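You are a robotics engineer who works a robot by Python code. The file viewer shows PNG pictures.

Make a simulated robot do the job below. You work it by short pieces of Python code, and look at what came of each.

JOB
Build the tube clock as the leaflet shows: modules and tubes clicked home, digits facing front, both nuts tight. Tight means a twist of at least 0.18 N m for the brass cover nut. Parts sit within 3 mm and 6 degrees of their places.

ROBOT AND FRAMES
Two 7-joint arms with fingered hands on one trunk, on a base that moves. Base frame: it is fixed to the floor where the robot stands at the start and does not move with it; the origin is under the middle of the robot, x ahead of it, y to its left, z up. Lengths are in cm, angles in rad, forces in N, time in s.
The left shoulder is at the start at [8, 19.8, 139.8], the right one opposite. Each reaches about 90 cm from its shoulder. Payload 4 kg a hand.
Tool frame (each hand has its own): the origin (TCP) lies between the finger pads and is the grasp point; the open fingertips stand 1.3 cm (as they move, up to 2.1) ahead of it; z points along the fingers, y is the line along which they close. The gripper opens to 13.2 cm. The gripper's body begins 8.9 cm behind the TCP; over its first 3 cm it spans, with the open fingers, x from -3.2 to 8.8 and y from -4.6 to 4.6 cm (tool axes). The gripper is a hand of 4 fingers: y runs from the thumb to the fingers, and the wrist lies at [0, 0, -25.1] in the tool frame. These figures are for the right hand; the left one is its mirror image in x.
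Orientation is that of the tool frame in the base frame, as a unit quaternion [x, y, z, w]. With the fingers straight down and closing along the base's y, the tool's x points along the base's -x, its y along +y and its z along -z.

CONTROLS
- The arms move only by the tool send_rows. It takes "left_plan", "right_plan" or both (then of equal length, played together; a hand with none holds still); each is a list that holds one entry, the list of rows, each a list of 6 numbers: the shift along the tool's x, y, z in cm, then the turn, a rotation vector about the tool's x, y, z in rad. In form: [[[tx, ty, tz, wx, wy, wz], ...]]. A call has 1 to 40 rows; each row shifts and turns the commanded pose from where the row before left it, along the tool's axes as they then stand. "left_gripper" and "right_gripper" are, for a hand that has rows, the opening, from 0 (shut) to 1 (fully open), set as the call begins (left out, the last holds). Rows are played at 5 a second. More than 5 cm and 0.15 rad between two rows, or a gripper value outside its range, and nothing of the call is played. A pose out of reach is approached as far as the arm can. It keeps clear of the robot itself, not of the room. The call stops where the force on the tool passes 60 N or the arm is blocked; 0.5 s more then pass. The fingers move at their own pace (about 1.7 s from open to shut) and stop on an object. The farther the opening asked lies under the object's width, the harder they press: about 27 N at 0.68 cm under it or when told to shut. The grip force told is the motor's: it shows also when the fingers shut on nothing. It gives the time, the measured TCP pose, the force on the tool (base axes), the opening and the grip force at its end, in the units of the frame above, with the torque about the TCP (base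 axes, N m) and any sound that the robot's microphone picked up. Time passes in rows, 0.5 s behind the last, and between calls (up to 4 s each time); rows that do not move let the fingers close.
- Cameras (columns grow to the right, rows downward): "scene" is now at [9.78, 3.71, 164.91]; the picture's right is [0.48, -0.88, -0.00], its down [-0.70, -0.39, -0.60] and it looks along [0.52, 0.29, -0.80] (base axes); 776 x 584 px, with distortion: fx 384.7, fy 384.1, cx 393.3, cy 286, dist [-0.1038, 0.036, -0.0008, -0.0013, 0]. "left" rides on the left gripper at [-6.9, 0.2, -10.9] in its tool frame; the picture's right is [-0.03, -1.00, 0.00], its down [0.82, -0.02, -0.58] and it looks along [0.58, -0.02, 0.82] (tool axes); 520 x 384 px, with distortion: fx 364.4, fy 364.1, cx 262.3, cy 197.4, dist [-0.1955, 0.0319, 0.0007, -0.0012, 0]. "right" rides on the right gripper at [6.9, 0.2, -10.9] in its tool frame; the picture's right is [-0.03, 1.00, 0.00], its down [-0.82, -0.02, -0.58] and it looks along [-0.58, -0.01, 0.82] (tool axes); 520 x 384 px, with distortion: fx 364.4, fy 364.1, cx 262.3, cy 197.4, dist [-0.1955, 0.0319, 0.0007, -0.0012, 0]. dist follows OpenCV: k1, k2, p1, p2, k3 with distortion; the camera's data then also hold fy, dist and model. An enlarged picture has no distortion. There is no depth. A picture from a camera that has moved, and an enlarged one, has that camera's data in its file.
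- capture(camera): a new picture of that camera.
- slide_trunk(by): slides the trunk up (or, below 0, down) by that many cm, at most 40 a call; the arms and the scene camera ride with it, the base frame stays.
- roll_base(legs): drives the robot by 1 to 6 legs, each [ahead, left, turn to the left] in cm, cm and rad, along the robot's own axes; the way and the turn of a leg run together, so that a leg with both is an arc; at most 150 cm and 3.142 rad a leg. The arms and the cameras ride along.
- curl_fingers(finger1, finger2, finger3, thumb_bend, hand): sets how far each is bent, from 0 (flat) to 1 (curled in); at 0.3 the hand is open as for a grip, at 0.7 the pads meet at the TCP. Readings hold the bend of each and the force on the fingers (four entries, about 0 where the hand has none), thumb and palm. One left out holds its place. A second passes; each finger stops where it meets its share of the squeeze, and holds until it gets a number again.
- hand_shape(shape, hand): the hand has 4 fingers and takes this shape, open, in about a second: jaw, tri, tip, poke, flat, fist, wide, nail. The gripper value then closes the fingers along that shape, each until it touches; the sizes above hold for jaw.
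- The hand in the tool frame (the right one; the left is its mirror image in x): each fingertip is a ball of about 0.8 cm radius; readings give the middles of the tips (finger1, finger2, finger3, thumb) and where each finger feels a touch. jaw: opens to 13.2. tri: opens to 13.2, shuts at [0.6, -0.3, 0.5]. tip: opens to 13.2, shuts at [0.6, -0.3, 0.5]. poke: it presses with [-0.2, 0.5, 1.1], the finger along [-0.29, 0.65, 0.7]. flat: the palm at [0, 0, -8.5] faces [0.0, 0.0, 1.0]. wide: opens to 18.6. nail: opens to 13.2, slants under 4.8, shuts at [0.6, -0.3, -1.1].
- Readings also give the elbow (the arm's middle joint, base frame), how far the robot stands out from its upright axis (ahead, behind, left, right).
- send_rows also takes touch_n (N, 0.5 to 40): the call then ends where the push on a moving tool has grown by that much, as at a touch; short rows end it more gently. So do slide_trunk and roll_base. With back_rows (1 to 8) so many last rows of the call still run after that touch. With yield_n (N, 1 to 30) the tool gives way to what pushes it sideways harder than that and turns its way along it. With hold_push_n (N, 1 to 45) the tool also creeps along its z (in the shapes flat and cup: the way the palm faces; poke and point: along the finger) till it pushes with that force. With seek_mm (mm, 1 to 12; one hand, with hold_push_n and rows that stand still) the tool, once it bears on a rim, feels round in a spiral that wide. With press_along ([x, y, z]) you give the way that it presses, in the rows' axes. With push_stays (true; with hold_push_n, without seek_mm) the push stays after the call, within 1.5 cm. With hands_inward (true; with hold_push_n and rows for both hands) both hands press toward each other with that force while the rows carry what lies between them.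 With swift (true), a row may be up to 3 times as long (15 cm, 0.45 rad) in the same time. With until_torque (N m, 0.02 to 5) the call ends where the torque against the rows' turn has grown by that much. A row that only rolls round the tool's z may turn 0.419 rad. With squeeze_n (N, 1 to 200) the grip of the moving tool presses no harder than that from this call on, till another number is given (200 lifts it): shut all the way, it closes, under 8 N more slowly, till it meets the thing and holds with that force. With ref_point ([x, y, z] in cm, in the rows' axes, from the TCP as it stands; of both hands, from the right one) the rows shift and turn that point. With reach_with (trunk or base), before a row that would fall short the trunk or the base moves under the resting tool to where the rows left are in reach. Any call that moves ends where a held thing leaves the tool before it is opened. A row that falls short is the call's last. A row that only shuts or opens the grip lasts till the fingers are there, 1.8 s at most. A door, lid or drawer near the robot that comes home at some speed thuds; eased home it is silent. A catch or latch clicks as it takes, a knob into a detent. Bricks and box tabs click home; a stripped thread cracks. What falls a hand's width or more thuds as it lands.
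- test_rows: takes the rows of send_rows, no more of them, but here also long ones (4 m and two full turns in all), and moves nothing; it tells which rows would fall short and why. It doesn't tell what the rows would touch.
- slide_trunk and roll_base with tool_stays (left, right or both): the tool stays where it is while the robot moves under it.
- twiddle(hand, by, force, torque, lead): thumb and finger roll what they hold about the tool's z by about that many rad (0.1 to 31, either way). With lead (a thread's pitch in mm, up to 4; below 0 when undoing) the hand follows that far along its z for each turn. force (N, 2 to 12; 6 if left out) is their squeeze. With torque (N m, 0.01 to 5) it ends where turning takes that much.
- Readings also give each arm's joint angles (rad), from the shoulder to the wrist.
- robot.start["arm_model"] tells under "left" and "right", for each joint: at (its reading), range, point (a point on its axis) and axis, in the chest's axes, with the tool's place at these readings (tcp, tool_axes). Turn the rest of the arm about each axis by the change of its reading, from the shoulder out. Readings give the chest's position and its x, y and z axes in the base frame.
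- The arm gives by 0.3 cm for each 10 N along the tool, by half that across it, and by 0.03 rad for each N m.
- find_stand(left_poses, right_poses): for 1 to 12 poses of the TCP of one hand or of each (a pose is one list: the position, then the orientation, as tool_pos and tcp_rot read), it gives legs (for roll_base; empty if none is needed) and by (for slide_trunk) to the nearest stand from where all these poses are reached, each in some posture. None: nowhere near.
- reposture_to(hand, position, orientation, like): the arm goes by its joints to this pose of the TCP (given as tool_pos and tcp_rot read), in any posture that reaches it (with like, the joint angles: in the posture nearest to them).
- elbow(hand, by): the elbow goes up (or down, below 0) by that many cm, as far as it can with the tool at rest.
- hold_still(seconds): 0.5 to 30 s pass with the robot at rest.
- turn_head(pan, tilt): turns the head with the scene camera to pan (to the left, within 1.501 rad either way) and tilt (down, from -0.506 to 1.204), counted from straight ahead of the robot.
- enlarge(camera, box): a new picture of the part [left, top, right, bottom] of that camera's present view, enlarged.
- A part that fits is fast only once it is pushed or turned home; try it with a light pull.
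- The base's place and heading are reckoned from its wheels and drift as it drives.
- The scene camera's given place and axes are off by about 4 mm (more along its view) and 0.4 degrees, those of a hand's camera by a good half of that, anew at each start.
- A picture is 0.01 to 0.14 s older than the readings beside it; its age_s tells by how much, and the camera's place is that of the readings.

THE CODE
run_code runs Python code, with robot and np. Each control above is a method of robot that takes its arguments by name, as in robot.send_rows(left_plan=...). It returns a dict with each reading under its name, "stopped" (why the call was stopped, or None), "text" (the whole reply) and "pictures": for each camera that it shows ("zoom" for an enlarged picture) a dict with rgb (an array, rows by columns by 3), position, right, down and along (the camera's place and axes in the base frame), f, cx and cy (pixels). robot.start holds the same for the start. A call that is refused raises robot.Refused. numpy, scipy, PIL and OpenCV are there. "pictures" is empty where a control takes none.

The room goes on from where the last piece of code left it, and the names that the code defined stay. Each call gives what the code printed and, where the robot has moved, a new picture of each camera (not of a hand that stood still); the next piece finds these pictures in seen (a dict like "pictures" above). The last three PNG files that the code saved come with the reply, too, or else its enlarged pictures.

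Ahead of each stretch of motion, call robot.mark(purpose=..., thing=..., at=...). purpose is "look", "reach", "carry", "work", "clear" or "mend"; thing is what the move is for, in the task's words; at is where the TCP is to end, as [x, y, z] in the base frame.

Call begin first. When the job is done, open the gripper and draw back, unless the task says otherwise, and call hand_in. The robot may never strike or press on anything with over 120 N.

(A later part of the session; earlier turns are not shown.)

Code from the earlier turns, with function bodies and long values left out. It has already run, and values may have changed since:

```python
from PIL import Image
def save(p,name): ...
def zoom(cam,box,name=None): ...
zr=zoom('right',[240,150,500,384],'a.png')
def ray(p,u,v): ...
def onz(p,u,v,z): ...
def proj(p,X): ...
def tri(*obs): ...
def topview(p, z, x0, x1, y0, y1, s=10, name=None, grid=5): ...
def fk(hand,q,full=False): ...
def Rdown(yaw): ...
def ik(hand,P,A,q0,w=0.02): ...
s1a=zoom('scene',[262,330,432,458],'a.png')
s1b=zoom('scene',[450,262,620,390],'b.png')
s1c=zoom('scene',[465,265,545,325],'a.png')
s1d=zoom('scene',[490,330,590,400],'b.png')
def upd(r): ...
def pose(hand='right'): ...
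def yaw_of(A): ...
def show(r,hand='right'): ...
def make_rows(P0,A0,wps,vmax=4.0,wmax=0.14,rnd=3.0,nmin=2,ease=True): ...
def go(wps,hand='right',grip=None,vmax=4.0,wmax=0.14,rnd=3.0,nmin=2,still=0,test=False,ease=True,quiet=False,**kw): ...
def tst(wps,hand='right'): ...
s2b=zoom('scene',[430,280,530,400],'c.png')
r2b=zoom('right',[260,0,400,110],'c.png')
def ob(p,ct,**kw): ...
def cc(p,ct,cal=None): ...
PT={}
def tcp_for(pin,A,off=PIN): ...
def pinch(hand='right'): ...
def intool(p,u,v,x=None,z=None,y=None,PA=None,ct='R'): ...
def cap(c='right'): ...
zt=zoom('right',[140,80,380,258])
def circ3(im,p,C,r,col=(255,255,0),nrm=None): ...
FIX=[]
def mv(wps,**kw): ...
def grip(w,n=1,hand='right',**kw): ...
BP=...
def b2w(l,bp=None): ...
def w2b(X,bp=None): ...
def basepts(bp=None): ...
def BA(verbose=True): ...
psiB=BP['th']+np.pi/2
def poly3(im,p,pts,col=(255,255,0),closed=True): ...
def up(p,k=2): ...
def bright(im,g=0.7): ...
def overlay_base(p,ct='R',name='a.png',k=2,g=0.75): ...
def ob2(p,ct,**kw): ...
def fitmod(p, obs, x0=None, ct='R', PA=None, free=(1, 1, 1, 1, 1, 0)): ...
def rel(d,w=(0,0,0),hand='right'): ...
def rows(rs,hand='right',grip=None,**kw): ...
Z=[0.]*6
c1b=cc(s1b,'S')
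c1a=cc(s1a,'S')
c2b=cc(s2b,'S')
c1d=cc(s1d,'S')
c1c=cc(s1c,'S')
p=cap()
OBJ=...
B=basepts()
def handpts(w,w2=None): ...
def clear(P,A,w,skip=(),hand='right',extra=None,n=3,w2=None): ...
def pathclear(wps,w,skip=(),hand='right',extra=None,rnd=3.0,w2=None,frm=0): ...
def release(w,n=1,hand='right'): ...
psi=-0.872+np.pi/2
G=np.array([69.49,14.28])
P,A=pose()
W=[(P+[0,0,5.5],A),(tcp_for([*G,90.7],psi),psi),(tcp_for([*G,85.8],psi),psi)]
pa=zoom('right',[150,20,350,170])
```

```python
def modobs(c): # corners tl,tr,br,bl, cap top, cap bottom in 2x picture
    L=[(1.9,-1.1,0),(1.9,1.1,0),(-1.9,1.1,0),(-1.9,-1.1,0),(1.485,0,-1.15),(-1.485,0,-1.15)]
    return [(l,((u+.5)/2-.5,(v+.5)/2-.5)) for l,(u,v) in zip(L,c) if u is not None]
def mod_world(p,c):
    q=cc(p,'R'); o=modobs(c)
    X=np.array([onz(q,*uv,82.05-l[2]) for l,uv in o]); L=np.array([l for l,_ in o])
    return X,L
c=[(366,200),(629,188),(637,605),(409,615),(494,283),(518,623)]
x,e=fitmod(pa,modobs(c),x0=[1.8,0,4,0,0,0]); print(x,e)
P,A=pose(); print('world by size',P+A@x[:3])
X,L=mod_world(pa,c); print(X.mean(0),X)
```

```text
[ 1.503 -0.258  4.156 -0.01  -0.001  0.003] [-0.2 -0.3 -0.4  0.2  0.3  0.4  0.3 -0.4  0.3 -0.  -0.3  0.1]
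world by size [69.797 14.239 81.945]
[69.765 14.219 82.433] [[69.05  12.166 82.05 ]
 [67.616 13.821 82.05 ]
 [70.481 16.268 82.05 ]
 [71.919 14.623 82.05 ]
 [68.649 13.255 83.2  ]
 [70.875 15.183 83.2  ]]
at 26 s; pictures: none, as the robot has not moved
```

```python
def down(dx,dy,dz,wz=0,**kw):
    # lateral part first, eased
    n=max(3,int(np.ceil(dz/1.3))+1)
    wzs=np.ones(n);wzs[0]=.7;wzs[-1]=.4;wzs/=wzs.sum()
    wl=np.zeros(n);wl[:2]=.5
    return rows([[dx*a,dy*a,dz*b,0,0,wz*a] for a,b in zip(wl,wzs)],**kw)
r=down(-0.27,-0.25,2.66,-0.01)
r=grip(0.6)
OBJ.pop('green'); OBJ['m4']=(*PT['fr4'][:2],1.9,85.8)
def to_frame(i,psiB,zc=91.0,zp=88.0,off=None):
    P,A=pose(); F=PT['fr%d'%i]
    W=[(np.r_[P[:2],zc+.5],A),(tcp_for([F[0],F[1],zc],psiB),psiB),(tcp_for([F[0],F[1],zp],psiB),psiB)]
    return W
MODX=[[1.8+dx,0,1.6,1.1] for dx in (-.9,0,.9)]
W=to_frame(3,psiB); print(pathclear(W,1.0,extra=MODX),tst(W))
```

```text
t 27.5 stop: None | P [71.   15.55 83.52] yaw 0.711 z [ 0.004  0.001 -1.   ] | F [0.3, 0.4, -0.1] T [-0.01, -0.04, 0.03] w 2.64 g 0.1 ff [0.0, 0.1, 0.0, 0.0, 0.0, 0.0]
   tips [[1.76, 2.07, 0.46], [-1.8, 2.12, 0.46], [-1.79, -2.07, 0.52], [1.84, -2.07, 0.52]] q [0.4, -0.279, 0.881, 1.141, 2.389, 2.162, -0.145] chest [22.89, 43.44, 134.95]
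   >> ["right joints allow a turn about the tool's z of: [3.316, -2.967]"]
t 28.8 stop: None | P [71.   15.55 83.52] yaw 0.711 z [ 0.004  0.001 -1.   ] | F [-0.7, 0.4, -0.3] T [0.01, 0.01, -0.02] w 1.19 g 23.9 ff [20.6, 0.1, 0.1, 0.1, 20.6, 0.0]
   tips [[1.84, 1.35, 0.38], [-1.81, 0.46, 0.1], [-1.84, -0.49, 0.21], [1.96, -1.25, 0.42]] q [0.4, -0.279, 0.881, 1.143, 2.389, 2.162, -0.145] chest [22.91, 43.44, 134.95]
   >> ['right_touch: [[1.82, 0.75, 0.43], -, -, [1.88, -0.8, 0.56]]', "right joints allow a turn about the tool's z of: [3.316, -2.967]"]
[(1.59, 'T3'), (1.9, 'm4'), (2.07, 'FR'), (2.46, 'sp1')] ('every row is in reach', 12)
at 29 s; pictures: scene, right
```

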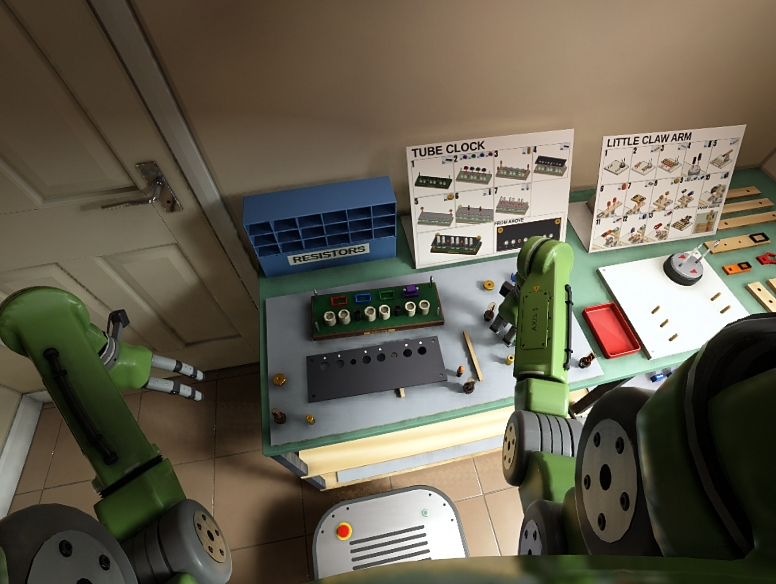

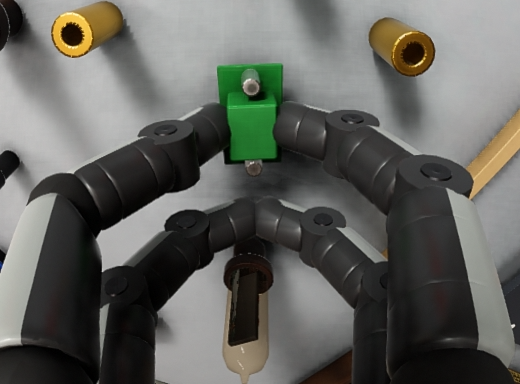

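```python
g1=zoom('right',[30,0,150,80]); g2=zoom('right',[350,5,460,88]); g3=zoom('right',[180,230,320,384])
Image.fromarray(np.hstack([g1['rgb'],g2['rgb'],g3['rgb']])).save('c.png')
robot.mark(purpose='carry',thing='green module',at=tcp_for([*PT['fr3'][:2],85.3],psiB).tolist())
r=mv(W); print(pinch())
pd=zoom('right',[185,20,325,185]); overlay_base(pd,name='a.png')
```

```text
t 31.9 stop: None | P [81.87 44.04 88.57] yaw 1.646 z [-0.001 -0.001 -1.   ] | F [0.3, -0.8, -0.3] T [0.02, 0.0, 0.02] w 1.03 g 18.3 ff [16.7, 0.0, 0.0, 0.0, 16.7, 0.0]
   tips [[1.79, 1.27, 0.44], [-1.8, 0.52, 0.21], [-1.8, -0.51, 0.21], [1.73, -1.22, 0.48]] q [-0.227, 0.297, 0.71, 0.702, 2.419, 2.11, -0.428] chest [23.01, 43.72, 135.23]
   >> ['right_touch: [[1.79, 0.94, 0.37], -, -, [1.78, -0.75, 0.52]]', "right joints allow a turn about the tool's z of: [3.491, -2.618]"]
[82.004 42.244 88.072]
at 32 s; pictures: scene, right, c.png, a.png
```

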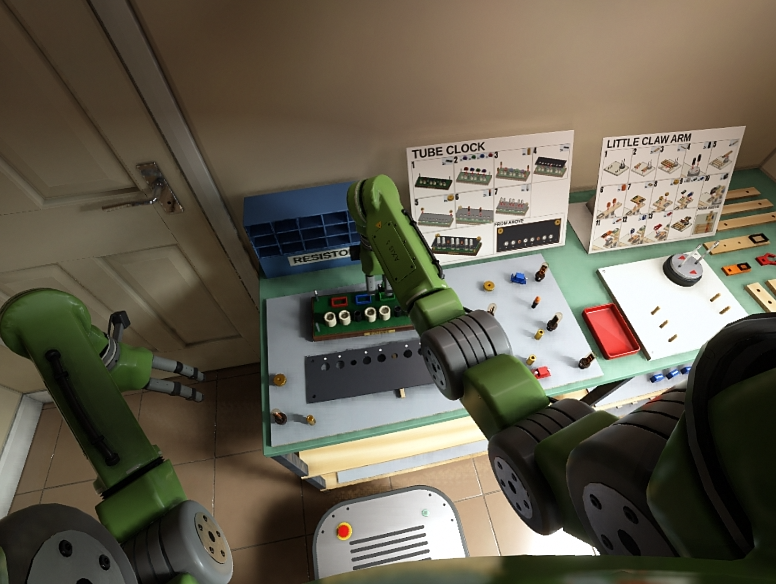

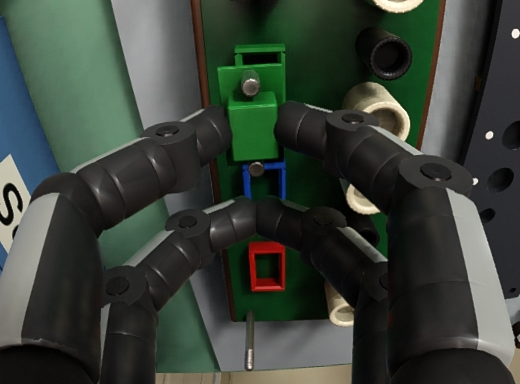

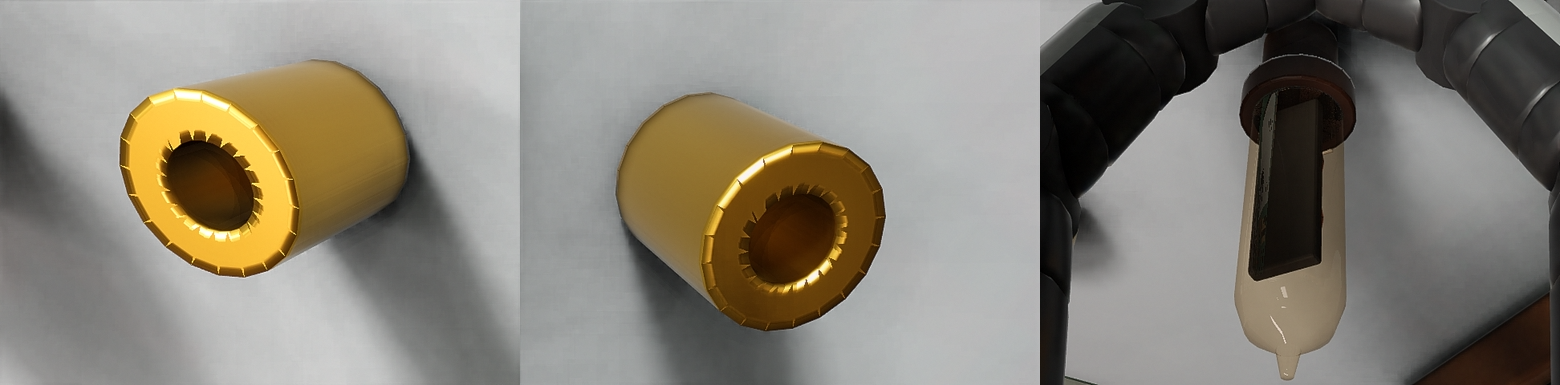

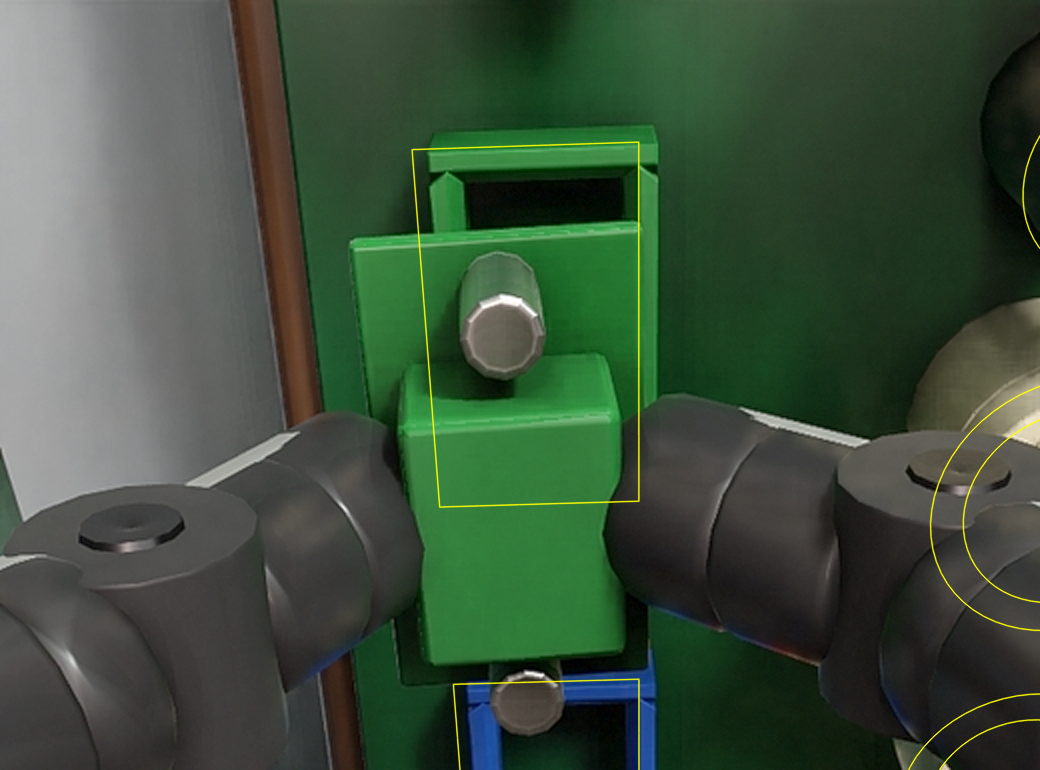

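```python
def h2(u,v): return ((u+.5)/2-.5,(v+.5)/2-.5)
def align(p,c,fa,fb,zt=None):
    x,e=fitmod(p,modobs(c)); P,A=pose()
    a=intool(p,*h2(*fa),z=P[2]-BP['zf']);b=intool(p,*h2(*fb),z=P[2]-BP['zf'])
    m=(a+b)/2; ang=np.arctan2(-(b-a)[0],(b-a)[1])
    fc=m[:2]-BP['fl']*np.array([1,0])
    print('module',x,e,'\nframe',fc,'width',np.linalg.norm(a-b),'ang',ang,'model ang',-(psiB-yaw_of(A)),'shift',fc-x[:2],'dz to seat',P[2]-84.22-x[2])
    return x,fc
x,fc=align(pd,[(349,243),(641,226),(650,679),(402,685),(502,338),(528,703)],(428,150),(658,143))
ob2(pd,'R',fr3b=(428,150),fr3c=(658,143))
ob(g1,'R',sp3=(210,183)); ob(g2,'R',sp1=(274,237)); ob(s1d,'S',sp3=(343,101),sp1=(125,290),sp2=(284,287))
```

```text
module [ 1.706  0.206  1.447 -0.023 -0.021  0.017] [ 0.9  0.2  1.4  0.5  0.8 -2.2  0.4  1.3 -1.5 -0.6 -1.8  0.7] 
frame [1.827 0.487] width 2.092031857968325 ang -0.0022859667367615463 model ang -0.0052906201242559625 shift [0.121 0.281] dz to seat 2.9032644790816793
at 32 s; pictures: none, as the robot has not moved
```

```python
Mm=np.array([[-0.0273,-0.8164,-0.5768],[0.9996,-0.022,-0.0163],[0.0006,-0.577,0.817]]); U,_,Vt=np.linalg.svd(Mm); Mm=U@Vt; tm=np.array([6.9,0.2,-10.9])
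MOUNT={'R':(Mm,tm)}
def ppose(p,ct='R'):
    Mm,tm=MOUNT[ct]; M=np.array([p['right'],p['down'],p['along']],float).T; U,_,Vt=np.linalg.svd(M); A=U@Vt@Mm.T
    return np.array(p['position'])-A@tm,A
def intool(p,u,v,x=None,z=None,y=None,ct='R'):
    P,A=ppose(p,ct); o,d=ray(cc(p,ct),u,v); o=A.T@(o-P); d=A.T@d
    if x is not None: return o+d*(x-o[0])/d[0]
    if y is not None: return o+d*(y-o[1])/d[1]
    return o+d*(z-o[2])/d[2]
FIX.clear(); P,A=ppose(zt)
for tp,uv in [((1.8,-2.39,.51),(190,212)),((1.8,2.39,.51),(780,198)),((-1.8,-2.39,.51),(251,573)),((-1.8,2.39,.51),(753,564))]:
    FIX.append((zt,'R',P+A@np.array(tp),*h2(*uv),3.0))
BA()
def zest(p,ct='R',hand='right'): return (ppose(p,ct)[0][2]+pose(hand)[0][2])/2
def align(p,c,fa,fb):
    x,e=fitmod(p,modobs(c),PA=ppose(p)); z=zest(p)
    a=intool(p,*h2(*fa),z=z-BP['zf']);b=intool(p,*h2(*fb),z=z-BP['zf'])
    m=(a+b)/2; ang=np.arctan2(-(b-a)[0],(b-a)[1])
    fc=m[:2]-BP['fl']*np.array([1,0])
    print('module',x,e,'\nframe',fc,'width',np.linalg.norm(a-b),'ang',ang,'model ang',-(psiB-yaw_of(ppose(p)[1])),'shift',fc-x[:2],'dz to seat',z-84.22-x[2])
    return x,fc
x,fc=align(pd,[(349,243),(641,226),(650,679),(402,685),(502,338),(528,703)],(428,150),(658,143))
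print(ppose(pd)[0],pose()[0])
```

```text
rms 0.761673407128481 bad [('s2', 'R', array([ 3.5, -1. ])), ('FRf', 'S', array([-0.9, -3.1]))] fix [ 0.7  1.1  0.3  0.9  0.4 -0.5  0.5 -0.8]
R [0.2968, 0.0649, 0.0041, 0.0033, -0.0005, 0.0005] sd [0.0405, 0.0403, 0.0906, 0.0019, 0.002, 0.0022]
S [0.2652, 0.1102, 0.2314, 0.0055, -0.001, 0.0008] sd [0.22, 0.2562, 0.2164, 0.0029, 0.0024, 0.0021]
{'x0': 76.561, 'y0': 44.538, 'th': 0.082, 'zs': 85.892, 'zb': 83.377, 'zf': 84.164, 'a': 1.598, 'b': 4.488, 'c': 7.389, 'd': 10.603, 'fx': 4.876, 'fp': 5.576, 'fl': 1.736, 'fw': 1.028, 'pb': 6.106, 'pf': -1.878, 'py': 13.379, 'zB': 87.837, 'zF': 86.968, 'zk': 85.891} sd [0.044 0.047 0.002 0.094 0.11  0.1  ]
view offsets [((np.float64(61.8), np.float64(45.4), np.float64(113.1)), [-0.02, -0.09, 0.02]), ((np.float64(82.1), np.float64(37.2), np.float64(99.4)), [-0.06, -0.02, -0.0]), ((np.float64(82.4), np.float64(31.8), np.float64(99.4)), [0.01, 0.07, -0.03])]
module [ 1.719  0.01   1.328 -0.021 -0.021  0.018] [ 0.9  0.2  1.4  0.6  0.8 -2.2  0.4  1.2 -1.5 -0.6 -1.8  0.7] 
frame [1.86  0.291] width 2.0836882423057155 ang -0.0007500602346023777 model ang -0.001182339890107409 shift [0.141 0.282] dz to seat 2.9996918052843347
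[81.731 44.065 88.525] [81.87 44.04 88.57]
at 32 s; pictures: none, as the robot has not moved
```

```python
def insert(dx,dy,dz,wz=0,slow=1.0,over=0.45,touch=6,step=0.15,pinx=1.8,hand='right'):
    # rotation about the pinch: ref_point
    fast=dz-slow
    n=max(3,int(np.ceil(fast/0.5))); wl=np.zeros(n); wl[:3]=[.4,.4,.2]
    rs=[[dx*a,dy*a,fast/n,0,0,wz*a] for a in wl]+[[0,0,step,0,0,0]]*int(np.ceil((slow+over)/step))
    return rows(rs,hand=hand,touch_n=touch,ref_point=[pinx,0,0.5])
def pull(d=0.26,hand='right'):
    r=rows([[0,0,-d/2,0,0,0],[0,0,-d/2,0,0,0],Z,Z,Z],hand=hand); print('PULL',r.get(hand+'_mean force')); return r
r=insert(0.14,0.29,2.87,wz=0.02)
ph=zoom('right',[185,20,325,185],'a.png')
```

```text
t 34.3 stop: stopped in row 10 (right hand): the force on the tool changed by as much as was asked; the commanded pose now lies on the row's line, as far along as the tool got | P [81.55 43.69 86.3 ] yaw 1.627 z [-0.003 -0.003 -1.   ] | F [-0.1, 0.7, 0.9] T [0.01, 0.04, -0.04] w 1.04 g 18.2 ff [17.8, 0.1, 0.1, 0.0, 17.7, 0.1]
   tips [[1.79, 1.32, 0.38], [-1.76, 0.54, 0.19], [-1.8, -0.51, 0.21], [1.73, -1.22, 0.48]] q [-0.225, 0.295, 0.66, 0.71, 2.452, 2.049, -0.375] chest [23.04, 43.72, 135.22]
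   >> ['right_touch: [[1.78, 0.78, 0.43], -, -, [1.81, -0.75, 0.48]]', "right joints allow a turn about the tool's z of: [3.491, -2.793]", "stopped in row 10 (right hand): the force on the tool changed by as much as was asked; the commanded pose now lies on the row's line, as far along as the tool got"]
at 34 s; pictures: scene, right, a.png
```

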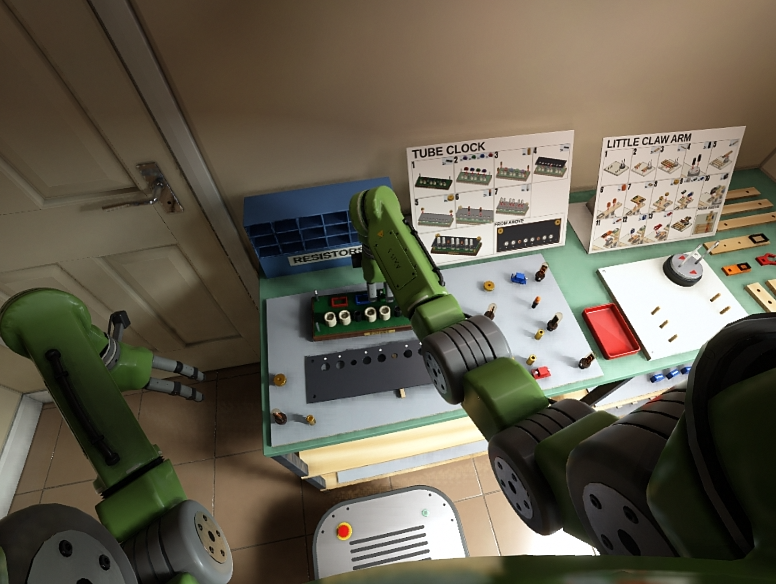

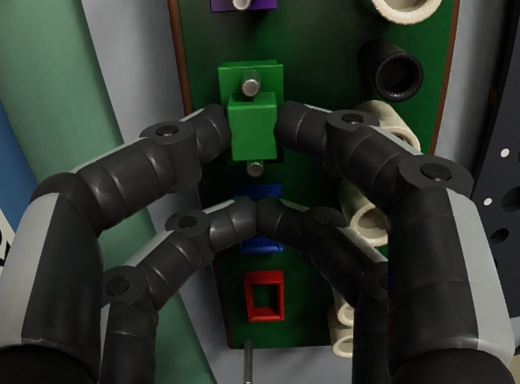

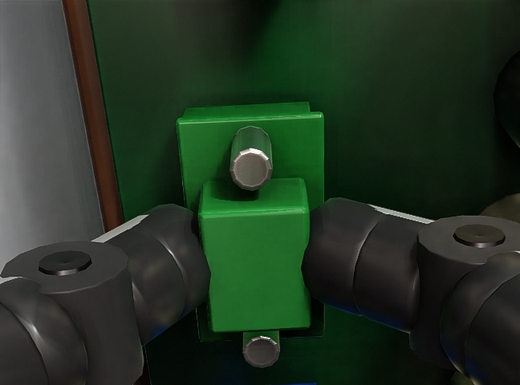

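```python
z=zest(ph); print(z)
print(intool(ph,187,107,z=z-BP['zb']),intool(ph,310,102,z=z-BP['zb']))
print(intool(ph,176,121,z=1.35),intool(ph,324,114,z=1.35),intool(ph,324,339,z=1.35),intool(ph,199,342,z=1.35))
pi_=zoom('right',[205,45,295,112]); overlay_base(pi_,name='a.png')
```

```text
86.42168558340015
[ 3.378 -1.132  3.045] [3.401 0.948 3.045]
[ 3.6   -1.119  1.35 ] [3.64  1.102 1.35 ] [-0.219  1.125  1.35 ] [-0.219 -1.095  1.35 ]
at 34 s; pictures: a.png
```

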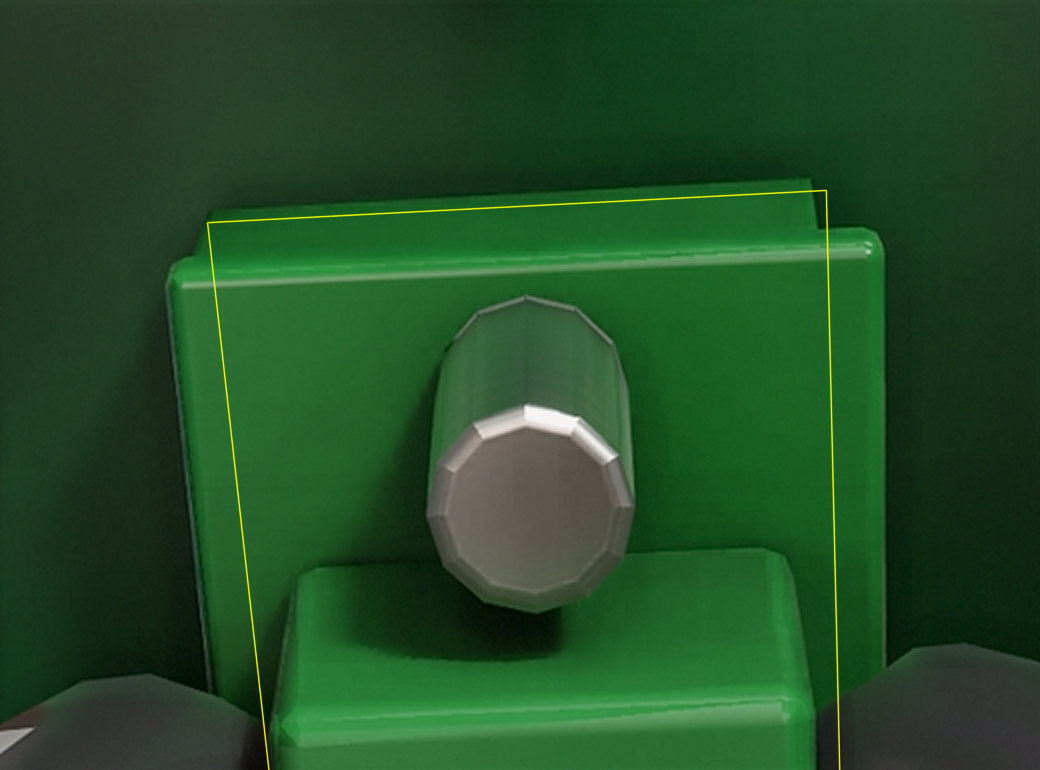

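```python
robot.mark(purpose='work',thing='green module',at=[81.6,43.75,85.65])
r=rows([[-.05,-.09,0,0,0,0],[0,0,.1,0,0,0]]+[[0,0,.14,0,0,0]]*8,touch_n=9)
```

```text
t 36.9 stop: stopped in row 10 (right hand): the force on the tool changed by as much as was asked; the commanded pose now lies on the row's line, as far along as the tool got | P [81.65 43.82 85.65] yaw 1.630 z [-0.004 -0.002 -1.   ] | F [0.3, 3.2, 1.9] T [-0.03, 0.07, 0.05] w 1.08 g 18.3 ff [17.6, 0.0, 0.0, 0.0, 18.4, 0.1]
   tips [[1.79, 1.32, 0.38], [-1.8, 0.53, 0.17], [-1.8, -0.51, 0.21], [1.73, -1.22, 0.48]] q [-0.225, 0.312, 0.632, 0.702, 2.468, 2.021, -0.361] chest [23.0, 43.75, 135.22]
   >> ['right_touch: [[1.84, 0.96, 0.5], -, -, [1.91, -0.72, 0.48]]', "right joints allow a turn about the tool's z of: [3.316, -2.793]", 'heard: snap', "stopped in row 10 (right hand): the force on the tool changed by as much as was asked; the commanded pose now lies on the row's line, as far along as the tool got"]
at 37 s; pictures: scene, right
```

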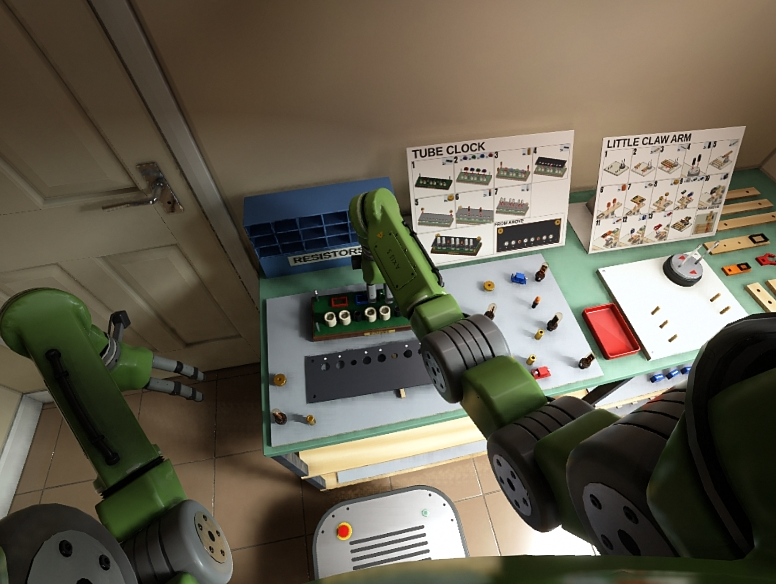

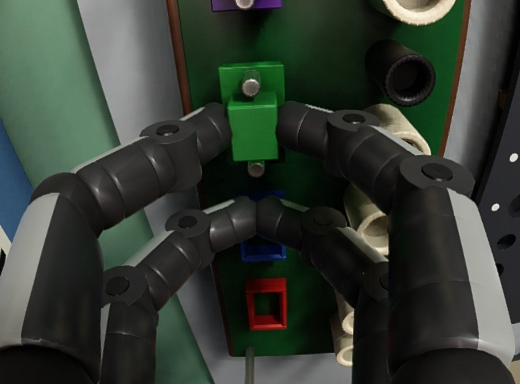

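```python
r=pull(0.3)
assert r['right_mean force'][2]<-1.0
OBJ['m3']=(*PT['fr3'][:2],1.9,85.9)
psi=-0.371+np.pi/2; G=np.array([85.9,8.99])
P,A=pose()
W=[(P+[0,0,5.5],A),(tcp_for([*G,90.7],psi),psi),(tcp_for([*G,85.8],psi),psi)]
print(clear(tcp_for([*G,83.0],psi),psi,2.7,skip=['blue']),pathclear(W,2.7,skip=['blue','m3']),tst(W))
robot.mark(purpose='clear',thing='green module',at=(P+[0,0,5.5]).tolist())
r=release(2.6)
robot.mark(purpose='reach',thing='blue module',at=tcp_for([*G,83.0],psi).tolist())
r=mv(W); print(pinch())
pa=zoom('right',[150,20,350,170]); save(up(pa),'a.png')
```

```text
t 38.0 stop: None | P [81.63 43.8  85.7 ] yaw 1.632 z [-0.004  0.001 -1.   ] | F [2.9, 4.0, -2.9] T [0.1, 0.03, 0.1] w 1.1 g 19.0 ff [15.9, 0.1, 0.0, 0.1, 18.7, 0.0]
   tips [[1.79, 1.32, 0.38], [-1.8, 0.53, 0.17], [-1.8, -0.51, 0.21], [1.73, -1.22, 0.48]] q [-0.223, 0.302, 0.639, 0.709, 2.468, 2.028, -0.368] chest [23.08, 43.56, 135.14]
   >> ['right_touch: [[1.8, 0.84, 0.4], -, -, [1.88, -0.76, 0.43]]', "right joints allow a turn about the tool's z of: [3.316, -2.793]"]
PULL [2.66, 3.79, -3.22]
[(1.7, 'nutR'), (2.76, 'T4'), (3.48, 'lampB')] [(0.65, 's4'), (0.74, 's5'), (1.23, 's6'), (2.37, 'BR')] ('every row is in reach', 13)
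t 39.9 stop: None | P [81.49 43.82 85.69] yaw 1.632 z [-0.003 -0.    -1.   ] | F [0.4, -0.3, -0.2] T [0.01, 0.01, 0.03] w 2.55 g 0.1 ff [0.0, 0.1, 0.0, 0.0, 0.1, 0.1]
   tips [[1.79, 2.16, 0.58], [-1.86, 2.0, 0.55], [-1.75, -2.05, 0.52], [1.8, -2.11, 0.43]] q [-0.223, 0.307, 0.637, 0.705, 2.468, 2.028, -0.368] chest [22.92, 43.53, 135.23]
   >> ["right joints allow a turn about the tool's z of: [3.316, -2.793]"]
t 43.6 stop: None | P [86.5  10.6  86.68] yaw 1.198 z [ 0.  0. -1.] | F [-0.6, -0.1, -0.7] T [0.02, 0.02, 0.0] w 2.59 g 0.1 ff [0.0, 0.0, 0.1, 0.0, 0.0, 0.0]
   tips [[1.79, 2.16, 0.58], [-1.81, 2.16, 0.52], [-1.87, -2.04, 0.52], [1.8, -2.11, 0.43]] q [0.414, 0.497, 0.508, 0.602, 2.501, 1.96, -0.536] chest [23.05, 43.43, 135.19]
   >> ["right joints allow a turn about the tool's z of: [3.491, -2.618]"]
[85.845  8.924 86.18 ]
at 44 s; pictures: scene, right, a.png
```

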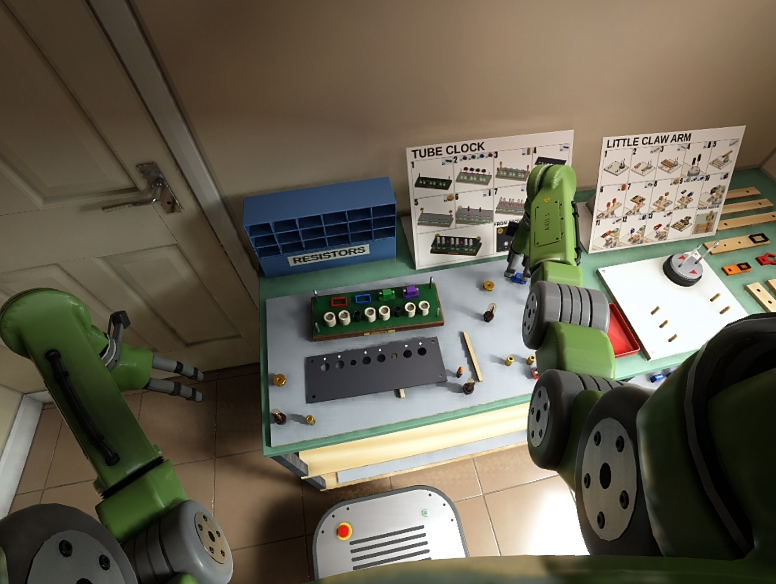

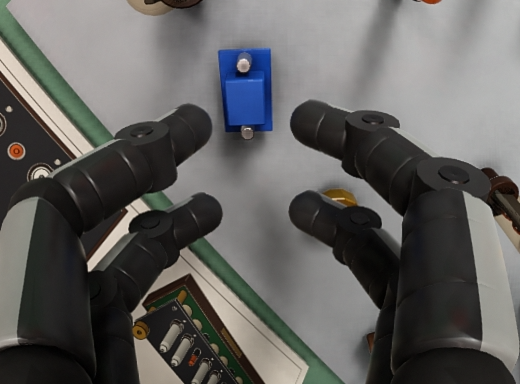

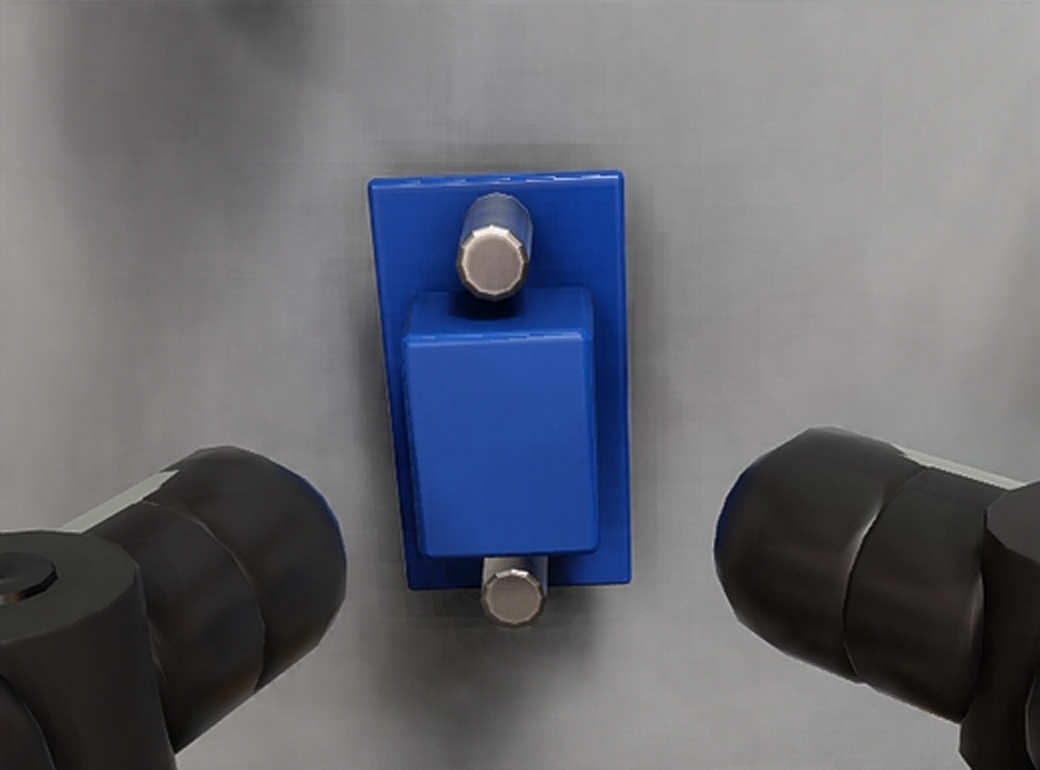

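```python
def pickmod(p,c):
    x,e=fitmod(p,modobs(c),x0=[1.8,0,4,0,0,0],PA=ppose(p)); zz=zest(p)-82.15
    print(x,e,'z by height',zz); z=(zz+x[2])/2
    xx=x[0]+(x[2]-z)*(6.9-x[0])/(10.9+x[2])
    return xx-1.8,x[1],z-1.38,x[3]
d=pickmod(pa,[(368,183),(624,173),(631,582),(409,589),(492,262),(513,597)]); print(d)
r=down(*d,ref_point=[1.8,0,.5])
r=grip(0.6)
OBJ.pop('blue')
psiB=BP['th']+np.pi/2
W=to_frame(2,psiB); print(pathclear(W,1.0,extra=MODX),tst(W))
```

```text
[ 1.568 -0.356  4.725 -0.006 -0.006 -0.001] [ 0.1 -0.4 -0.4  0.   0.1  0.2 -0.1  0.1  0.2  0.3  0.1 -0.2] z by height 4.573259081392791
(np.float64(-0.20638174069790938), np.float64(-0.35622865423428096), np.float64(3.2690351334803696), np.float64(-0.00630655117693313))
t 44.8 stop: None | P [86.92 10.52 83.32] yaw 1.198 z [-0.002 -0.001 -1.   ] | F [0.0, 0.3, 1.2] T [0.02, -0.01, 0.01] w 2.59 g 0.0 ff [0.0, 0.0, 0.0, 0.0, 0.0, 0.0]
   tips [[1.79, 2.16, 0.58], [-1.81, 2.16, 0.52], [-1.87, -2.04, 0.52], [1.8, -2.11, 0.43]] q [0.412, 0.586, 0.363, 0.548, 2.574, 1.812, -0.461] chest [23.04, 43.42, 135.19]
   >> ["right joints allow a turn about the tool's z of: [3.491, -2.618]"]
t 46.1 stop: None | P [86.93 10.53 83.33] yaw 1.198 z [-0.003  0.001 -1.   ] | F [-0.1, -0.1, 0.1] T [-0.02, 0.04, 0.02] w 1.13 g 21.7 ff [20.5, 0.0, 0.0, 0.1, 20.5, 0.0]
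   tips [[1.73, 1.4, 0.54], [-1.82, 0.48, 0.21], [-1.81, -0.49, 0.15], [1.92, -1.14, 0.41]] q [0.412, 0.585, 0.365, 0.55, 2.574, 1.812, -0.461] chest [23.05, 43.42, 135.19]
   >> ['right_touch: [[1.79, 0.95, 0.4], -, -, [1.78, -0.65, 0.46]]', "right joints allow a turn about the tool's z of: [3.491, -2.618]"]
[(1.11, 'BR'), (1.85, 'm3'), (2.14, 'T4'), (2.5, 's2')] ('every row is in reach', 14)
at 46 s; pictures: scene, right
```

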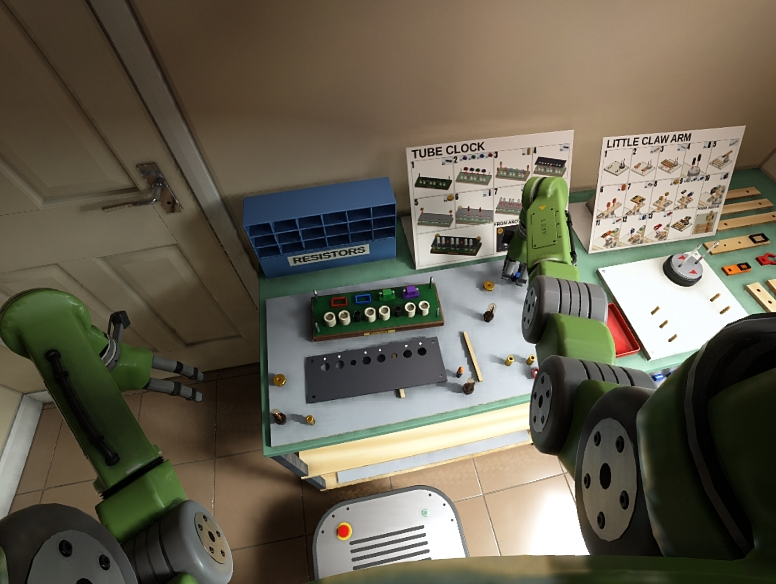

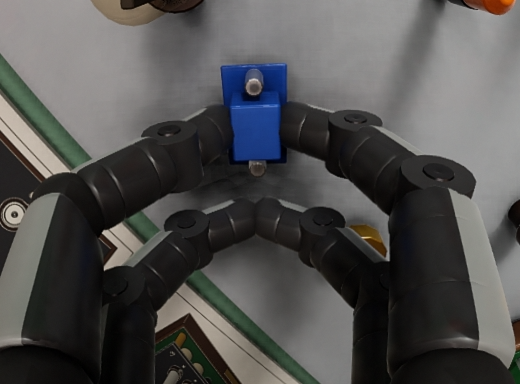

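```python
W=to_frame(2,psiB,zc=91.3,zp=86.8)
robot.mark(purpose='carry',thing='blue module',at=tcp_for([*PT['fr2'][:2],85.2],psiB).tolist())
r=mv(W); print(pinch())
pd=zoom('right',[185,20,325,185]); overlay_base(pd,name='a.png'); print(ppose(pd)[0])
```

```text
t 50.4 stop: None | P [80.86 49.49 87.2 ] yaw 1.654 z [ 0.001  0.001 -1.   ] | F [-0.4, 0.2, 0.1] T [0.02, -0.04, -0.01] w 1.0 g 16.4 ff [15.8, 0.1, 0.0, 0.0, 15.8, 0.0]
   tips [[1.73, 1.4, 0.54], [-1.82, 0.48, 0.21], [-1.81, -0.49, 0.15], [1.78, -1.25, 0.41]] q [-0.33, 0.398, 0.545, 0.723, 2.459, 2.04, -0.291] chest [23.02, 43.56, 135.5]
   >> ['right_touch: [[1.77, 0.95, 0.43], -, -, [1.77, -0.69, 0.49]]', "right joints allow a turn about the tool's z of: [3.316, -2.793]"]
[81.011 47.697 86.698]
[80.88  49.578 87.179]
at 50 s; pictures: scene, right, a.png
```

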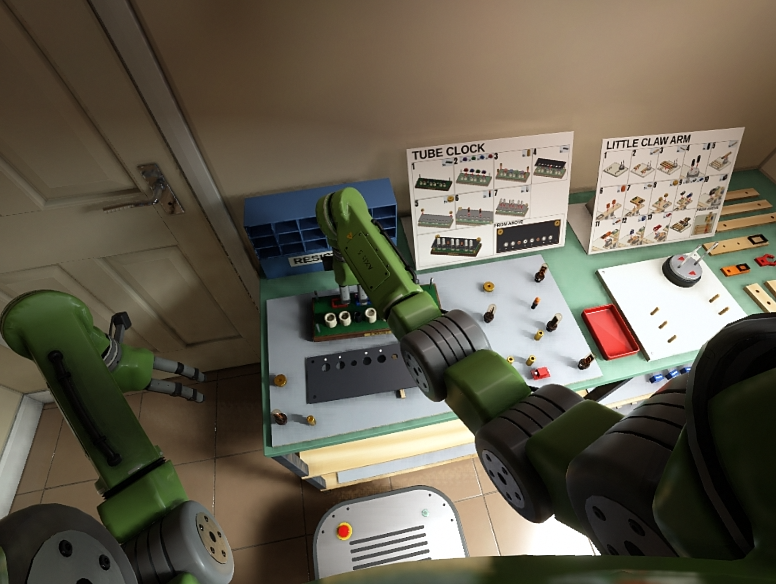

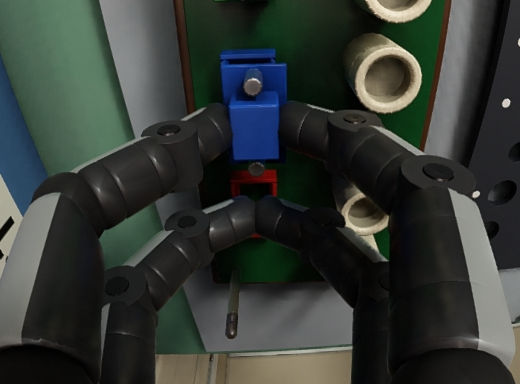

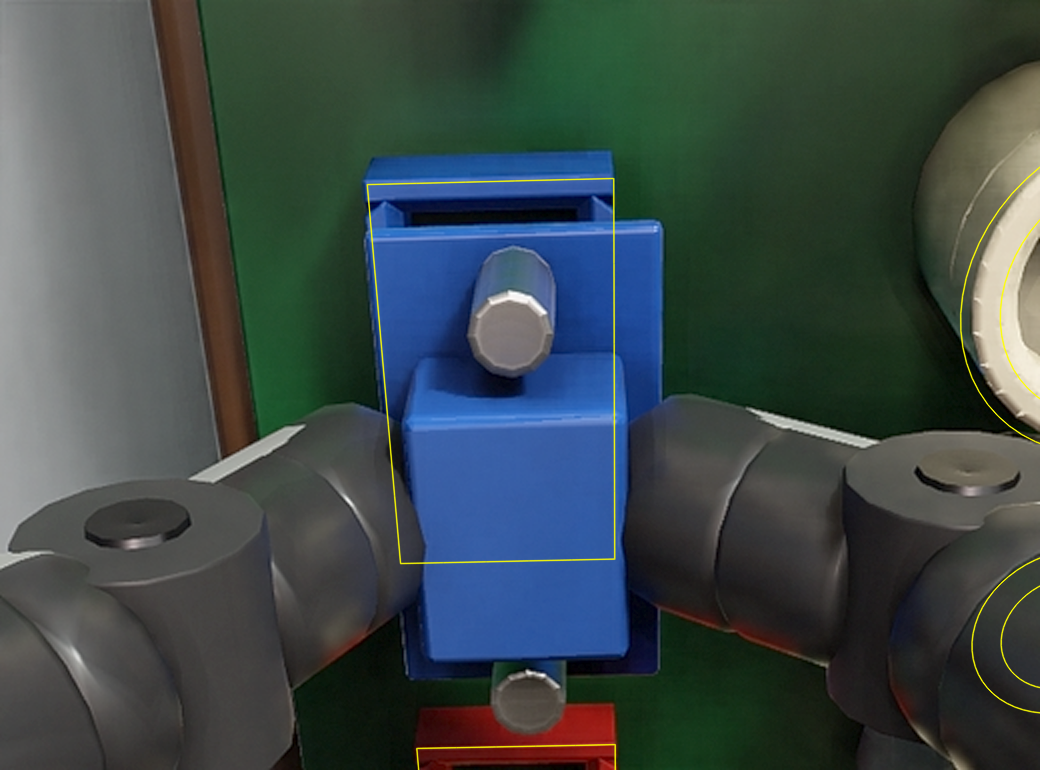

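```python
x,fc=align(pd,[(365,236),(663,230),(660,674),(408,680),(511,334),(528,702)],(365,186),(613,178))
ob2(pd,'R',fr2b=(365,186),fr2c=(613,178),fr1b=(417,749),fr1c=(617,744))
```

```text
module [ 1.753  0.1    1.307 -0.002 -0.009 -0.006] [ 0.9 -0.  -0.8 -1.4 -1.   0.3  0.3  0.2  0.4  0.7  0.2  0.2] 
frame [ 1.881 -0.151] width 2.0740457423703442 ang -0.002828021110339751 model ang 0.0038621449973386124 shift [ 0.128 -0.251] dz to seat 1.6629234751522846
at 50 s; pictures: none, as the robot has not moved
```

```python
def insert2(dx,dy,dz,wz=0,over=0.5,touch=9,step=0.16,hand='right',pinx=1.8):
    rs=[[dx*.6,dy*.6,.15,0,0,wz*.6],[dx*.4,dy*.4,.25,0,0,wz*.4]]+[[0,0,step,0,0,0]]*int(np.ceil((dz-.4+over)/step))
    return rows(rs,hand=hand,touch_n=touch,ref_point=[pinx,0,0.5])
robot.mark(purpose='work',thing='blue module',at=[81.1,49.4,85.65])
r=insert2(0.12,-0.23,1.55)
```

```text
t 53.8 stop: stopped in row 13 (right hand): the force on the tool changed by as much as was asked; the commanded pose now lies on the row's line, as far along as the tool got | P [81.14 49.58 85.58] yaw 1.651 z [ 0.001  0.001 -1.   ] | F [-1.1, -0.3, 1.9] T [-0.03, 0.0, -0.04] w 1.06 g 17.7 ff [18.2, 0.1, 0.0, 0.0, 16.0, 0.0]
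   tips [[1.79, 1.41, 0.46], [-1.82, 0.48, 0.21], [-1.81, -0.49, 0.15], [1.77, -1.13, 0.35]] q [-0.326, 0.442, 0.48, 0.695, 2.498, 1.97, -0.255] chest [22.94, 43.51, 135.57]
   >> ['right_touch: [[1.81, 1.01, 0.54], -, -, [1.8, -0.74, 0.37]]', "right joints allow a turn about the tool's z of: [3.316, -2.793]", 'heard: snap', "stopped in row 13 (right hand): the force on the tool changed by as much as was asked; the commanded pose now lies on the row's line, as far along as the tool got"]
at 54 s; pictures: scene, right
```

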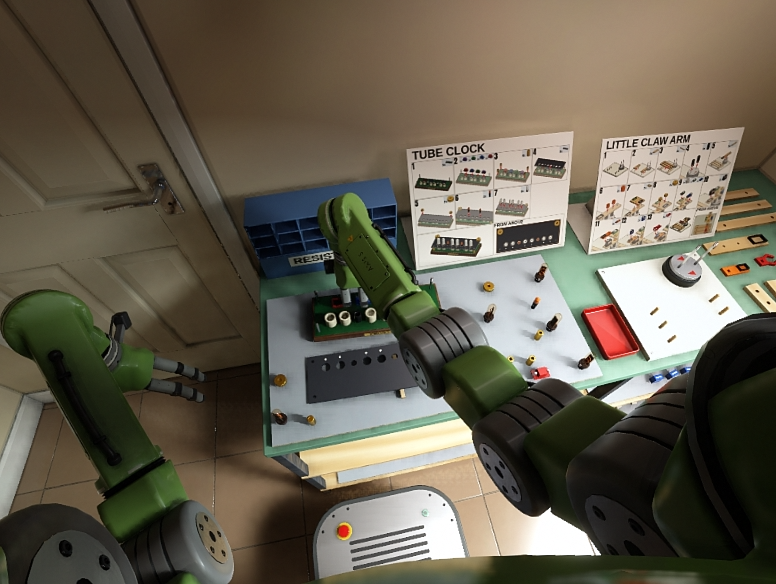

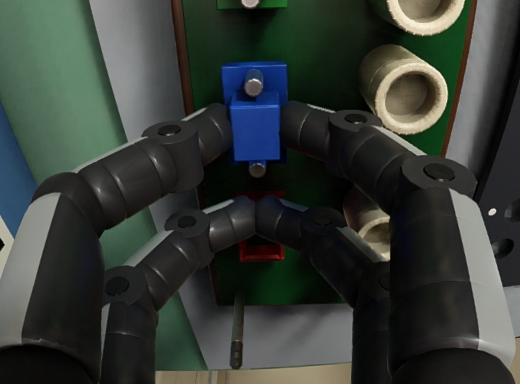

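```python
r=pull(0.26)
OBJ['m2']=(*PT['fr2'][:2],1.9,85.9)
BA(False)
for k in ('sp1','sp3'): print(k,PT[k])
print(onz(cc(s1d,'S'),284,287,PT['sp1'][2]))
for k in ('sp1','sp3'): OBJ[k]=(*PT[k][:2],.68,PT[k][2])
OBJ['sp2']=(*onz(cc(s1d,'S'),284,287,PT['sp1'][2])[:2],.68,PT['sp1'][2])
B=basepts()
for k in ('BL','BR','FL','FR'): OBJ[k]=(*B[k+'t'][:2],.25,B[k+'t'][2])
for i in range(1,9): OBJ['s%d'%i]=(*B['s%d'%i][:2],1.2 if i not in(3,6) else .72,BP['zs'])
a=onz(cc(s1d,'S'),309,394,83.33);b=onz(cc(s1d,'S'),403,374,83.33); G=((a+b)/2)[:2]; print(G)
psi=0.149+np.pi/2; OFF=np.array([1.5,0,.5])
for w in (2.2,2.4,2.6): print(w,clear(tcp_for([*G,83.0],psi,OFF),psi,w,skip=['red']))
print(clear(tcp_for([*PT['fr1'][:2],85.15],psiB,OFF),psiB,1.0,w2=-0.6),clear(tcp_for([*PT['fr1'][:2],85.15],psiB,OFF),psiB,2.5))
P,A=pose()
W=[(P+[0,0,5.2],A),(tcp_for([*G,90.3],psi,OFF),psi),(tcp_for([*G,85.8],psi,OFF),psi)]
print(pathclear(W,2.5,skip=['red','m2']),tst(W))
```

```text
t 54.8 stop: None | P [81.28 49.34 85.77] yaw 1.654 z [ 0.001  0.004 -1.   ] | F [1.0, 1.0, -4.0] T [0.11, -0.02, 0.01] w 1.05 g 16.9 ff [15.7, 0.0, 0.1, 0.1, 15.8, 0.1]
   tips [[1.79, 1.41, 0.46], [-1.82, 0.48, 0.21], [-1.81, -0.49, 0.15], [1.84, -1.21, 0.58]] q [-0.325, 0.426, 0.492, 0.707, 2.496, 1.979, -0.262] chest [23.09, 43.55, 135.6]
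   >> ['right_touch: [[1.81, 0.92, 0.43], -, -, [1.81, -0.68, 0.51]]', "right joints allow a turn about the tool's z of: [3.316, -2.793]"]
PULL [0.62, 1.37, -4.15]
sp1 [64.394 16.291 83.799]
sp3 [70.463  7.848 83.393]
[64.177 11.514 83.799]
[61.22  9.96]
2.2 [(-0.14, 'sp2'), (1.12, 'sp1'), (4.69, 'sp3')]
2.4 [(-0.17, 'sp2'), (1.09, 'sp1'), (4.64, 'sp3')]
2.6 [(-0.19, 'sp2'), (1.05, 'sp1'), (4.59, 'sp3')]
[(0.45, 'BL'), (0.47, 's2'), (1.1, 's1')] [(-0.02, 's2'), (0.11, 's1'), (0.8, 'BL')]
[(0.74, 's4'), (0.81, 's2'), (1.42, 's3'), (1.43, 'sp2')] ('every row is in reach', 15)
at 55 s; pictures: scene
```

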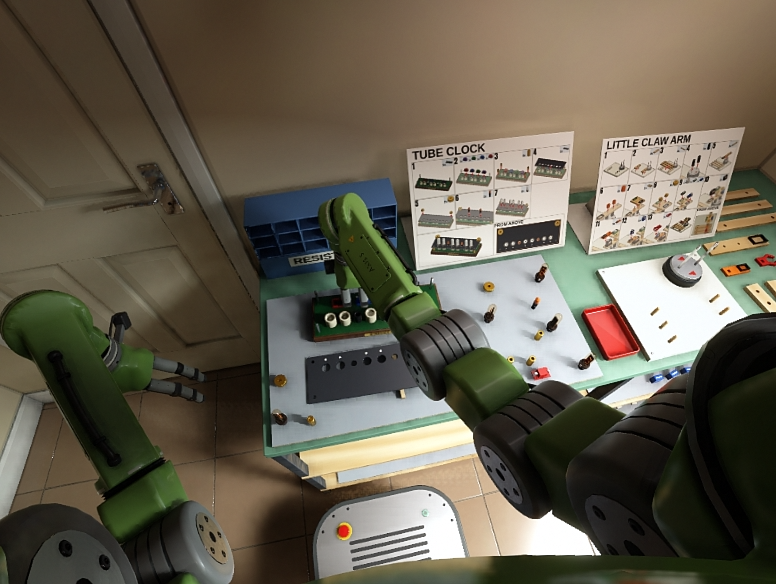

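```python
psi=0.0+np.pi/2
print(clear(tcp_for([*G,83.05],psi,OFF),psi,2.4,skip=['red']))
W=[(P+[0,0,5.0],A),(tcp_for([*G,90.3],psi,OFF),psi),(tcp_for([*G,85.9],psi,OFF),psi)]
print(pathclear(W,2.4,skip=['red','m2']),tst(W))
robot.mark(purpose='clear',thing='blue module',at=(P+[0,0,5.0]).tolist())
r=release(2.4)
robot.mark(purpose='reach',thing='red module',at=tcp_for([*G,83.0],psi,OFF).tolist())
r=mv(W); print(pinch())
pa=zoom('right',[130,20,330,170]); save(up(pa),'a.png')
```

```text
[(0.13, 'sp2'), (1.41, 'sp1'), (4.48, 'sp3')]
[(0.77, 's4'), (0.84, 's2'), (1.45, 's3'), (1.63, 'sp2')] ('every row is in reach', 15)
t 57.1 stop: None | P [81.26 49.34 85.76] yaw 1.654 z [ 0.001  0.001 -1.   ] | F [0.6, -0.6, -0.6] T [0.04, 0.02, -0.01] w 2.34 g 0.0 ff [0.1, 0.1, 0.0, 0.1, 0.0, 0.0]
   tips [[1.87, 1.96, 0.44], [-1.81, 1.96, 0.47], [-1.76, -1.89, 0.46], [1.76, -1.98, 0.44]] q [-0.326, 0.431, 0.489, 0.703, 2.494, 1.976, -0.26] chest [22.94, 43.58, 135.54]
   >> ["right joints allow a turn about the tool's z of: [3.316, -2.793]"]
t 61.0 stop: None | P [61.33 11.46 86.42] yaw 1.574 z [ 0.003  0.    -1.   ] | F [0.1, -0.3, -0.4] T [0.03, -0.01, 0.02] w 2.36 g 0.1 ff [0.0, 0.0, 0.0, 0.1, 0.0, 0.0]
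   tips [[1.87, 1.96, 0.44], [-1.78, 2.02, 0.47], [-1.84, -1.95, 0.58], [1.76, -1.98, 0.44]] q [0.604, -0.653, 1.093, 1.361, 2.327, 2.258, -1.274] chest [22.72, 43.4, 134.97]
   >> ["right joints allow a turn about the tool's z of: [4.538, -0.698]"]
[61.337  9.66  85.92 ]
at 61 s; pictures: scene, right, a.png
```

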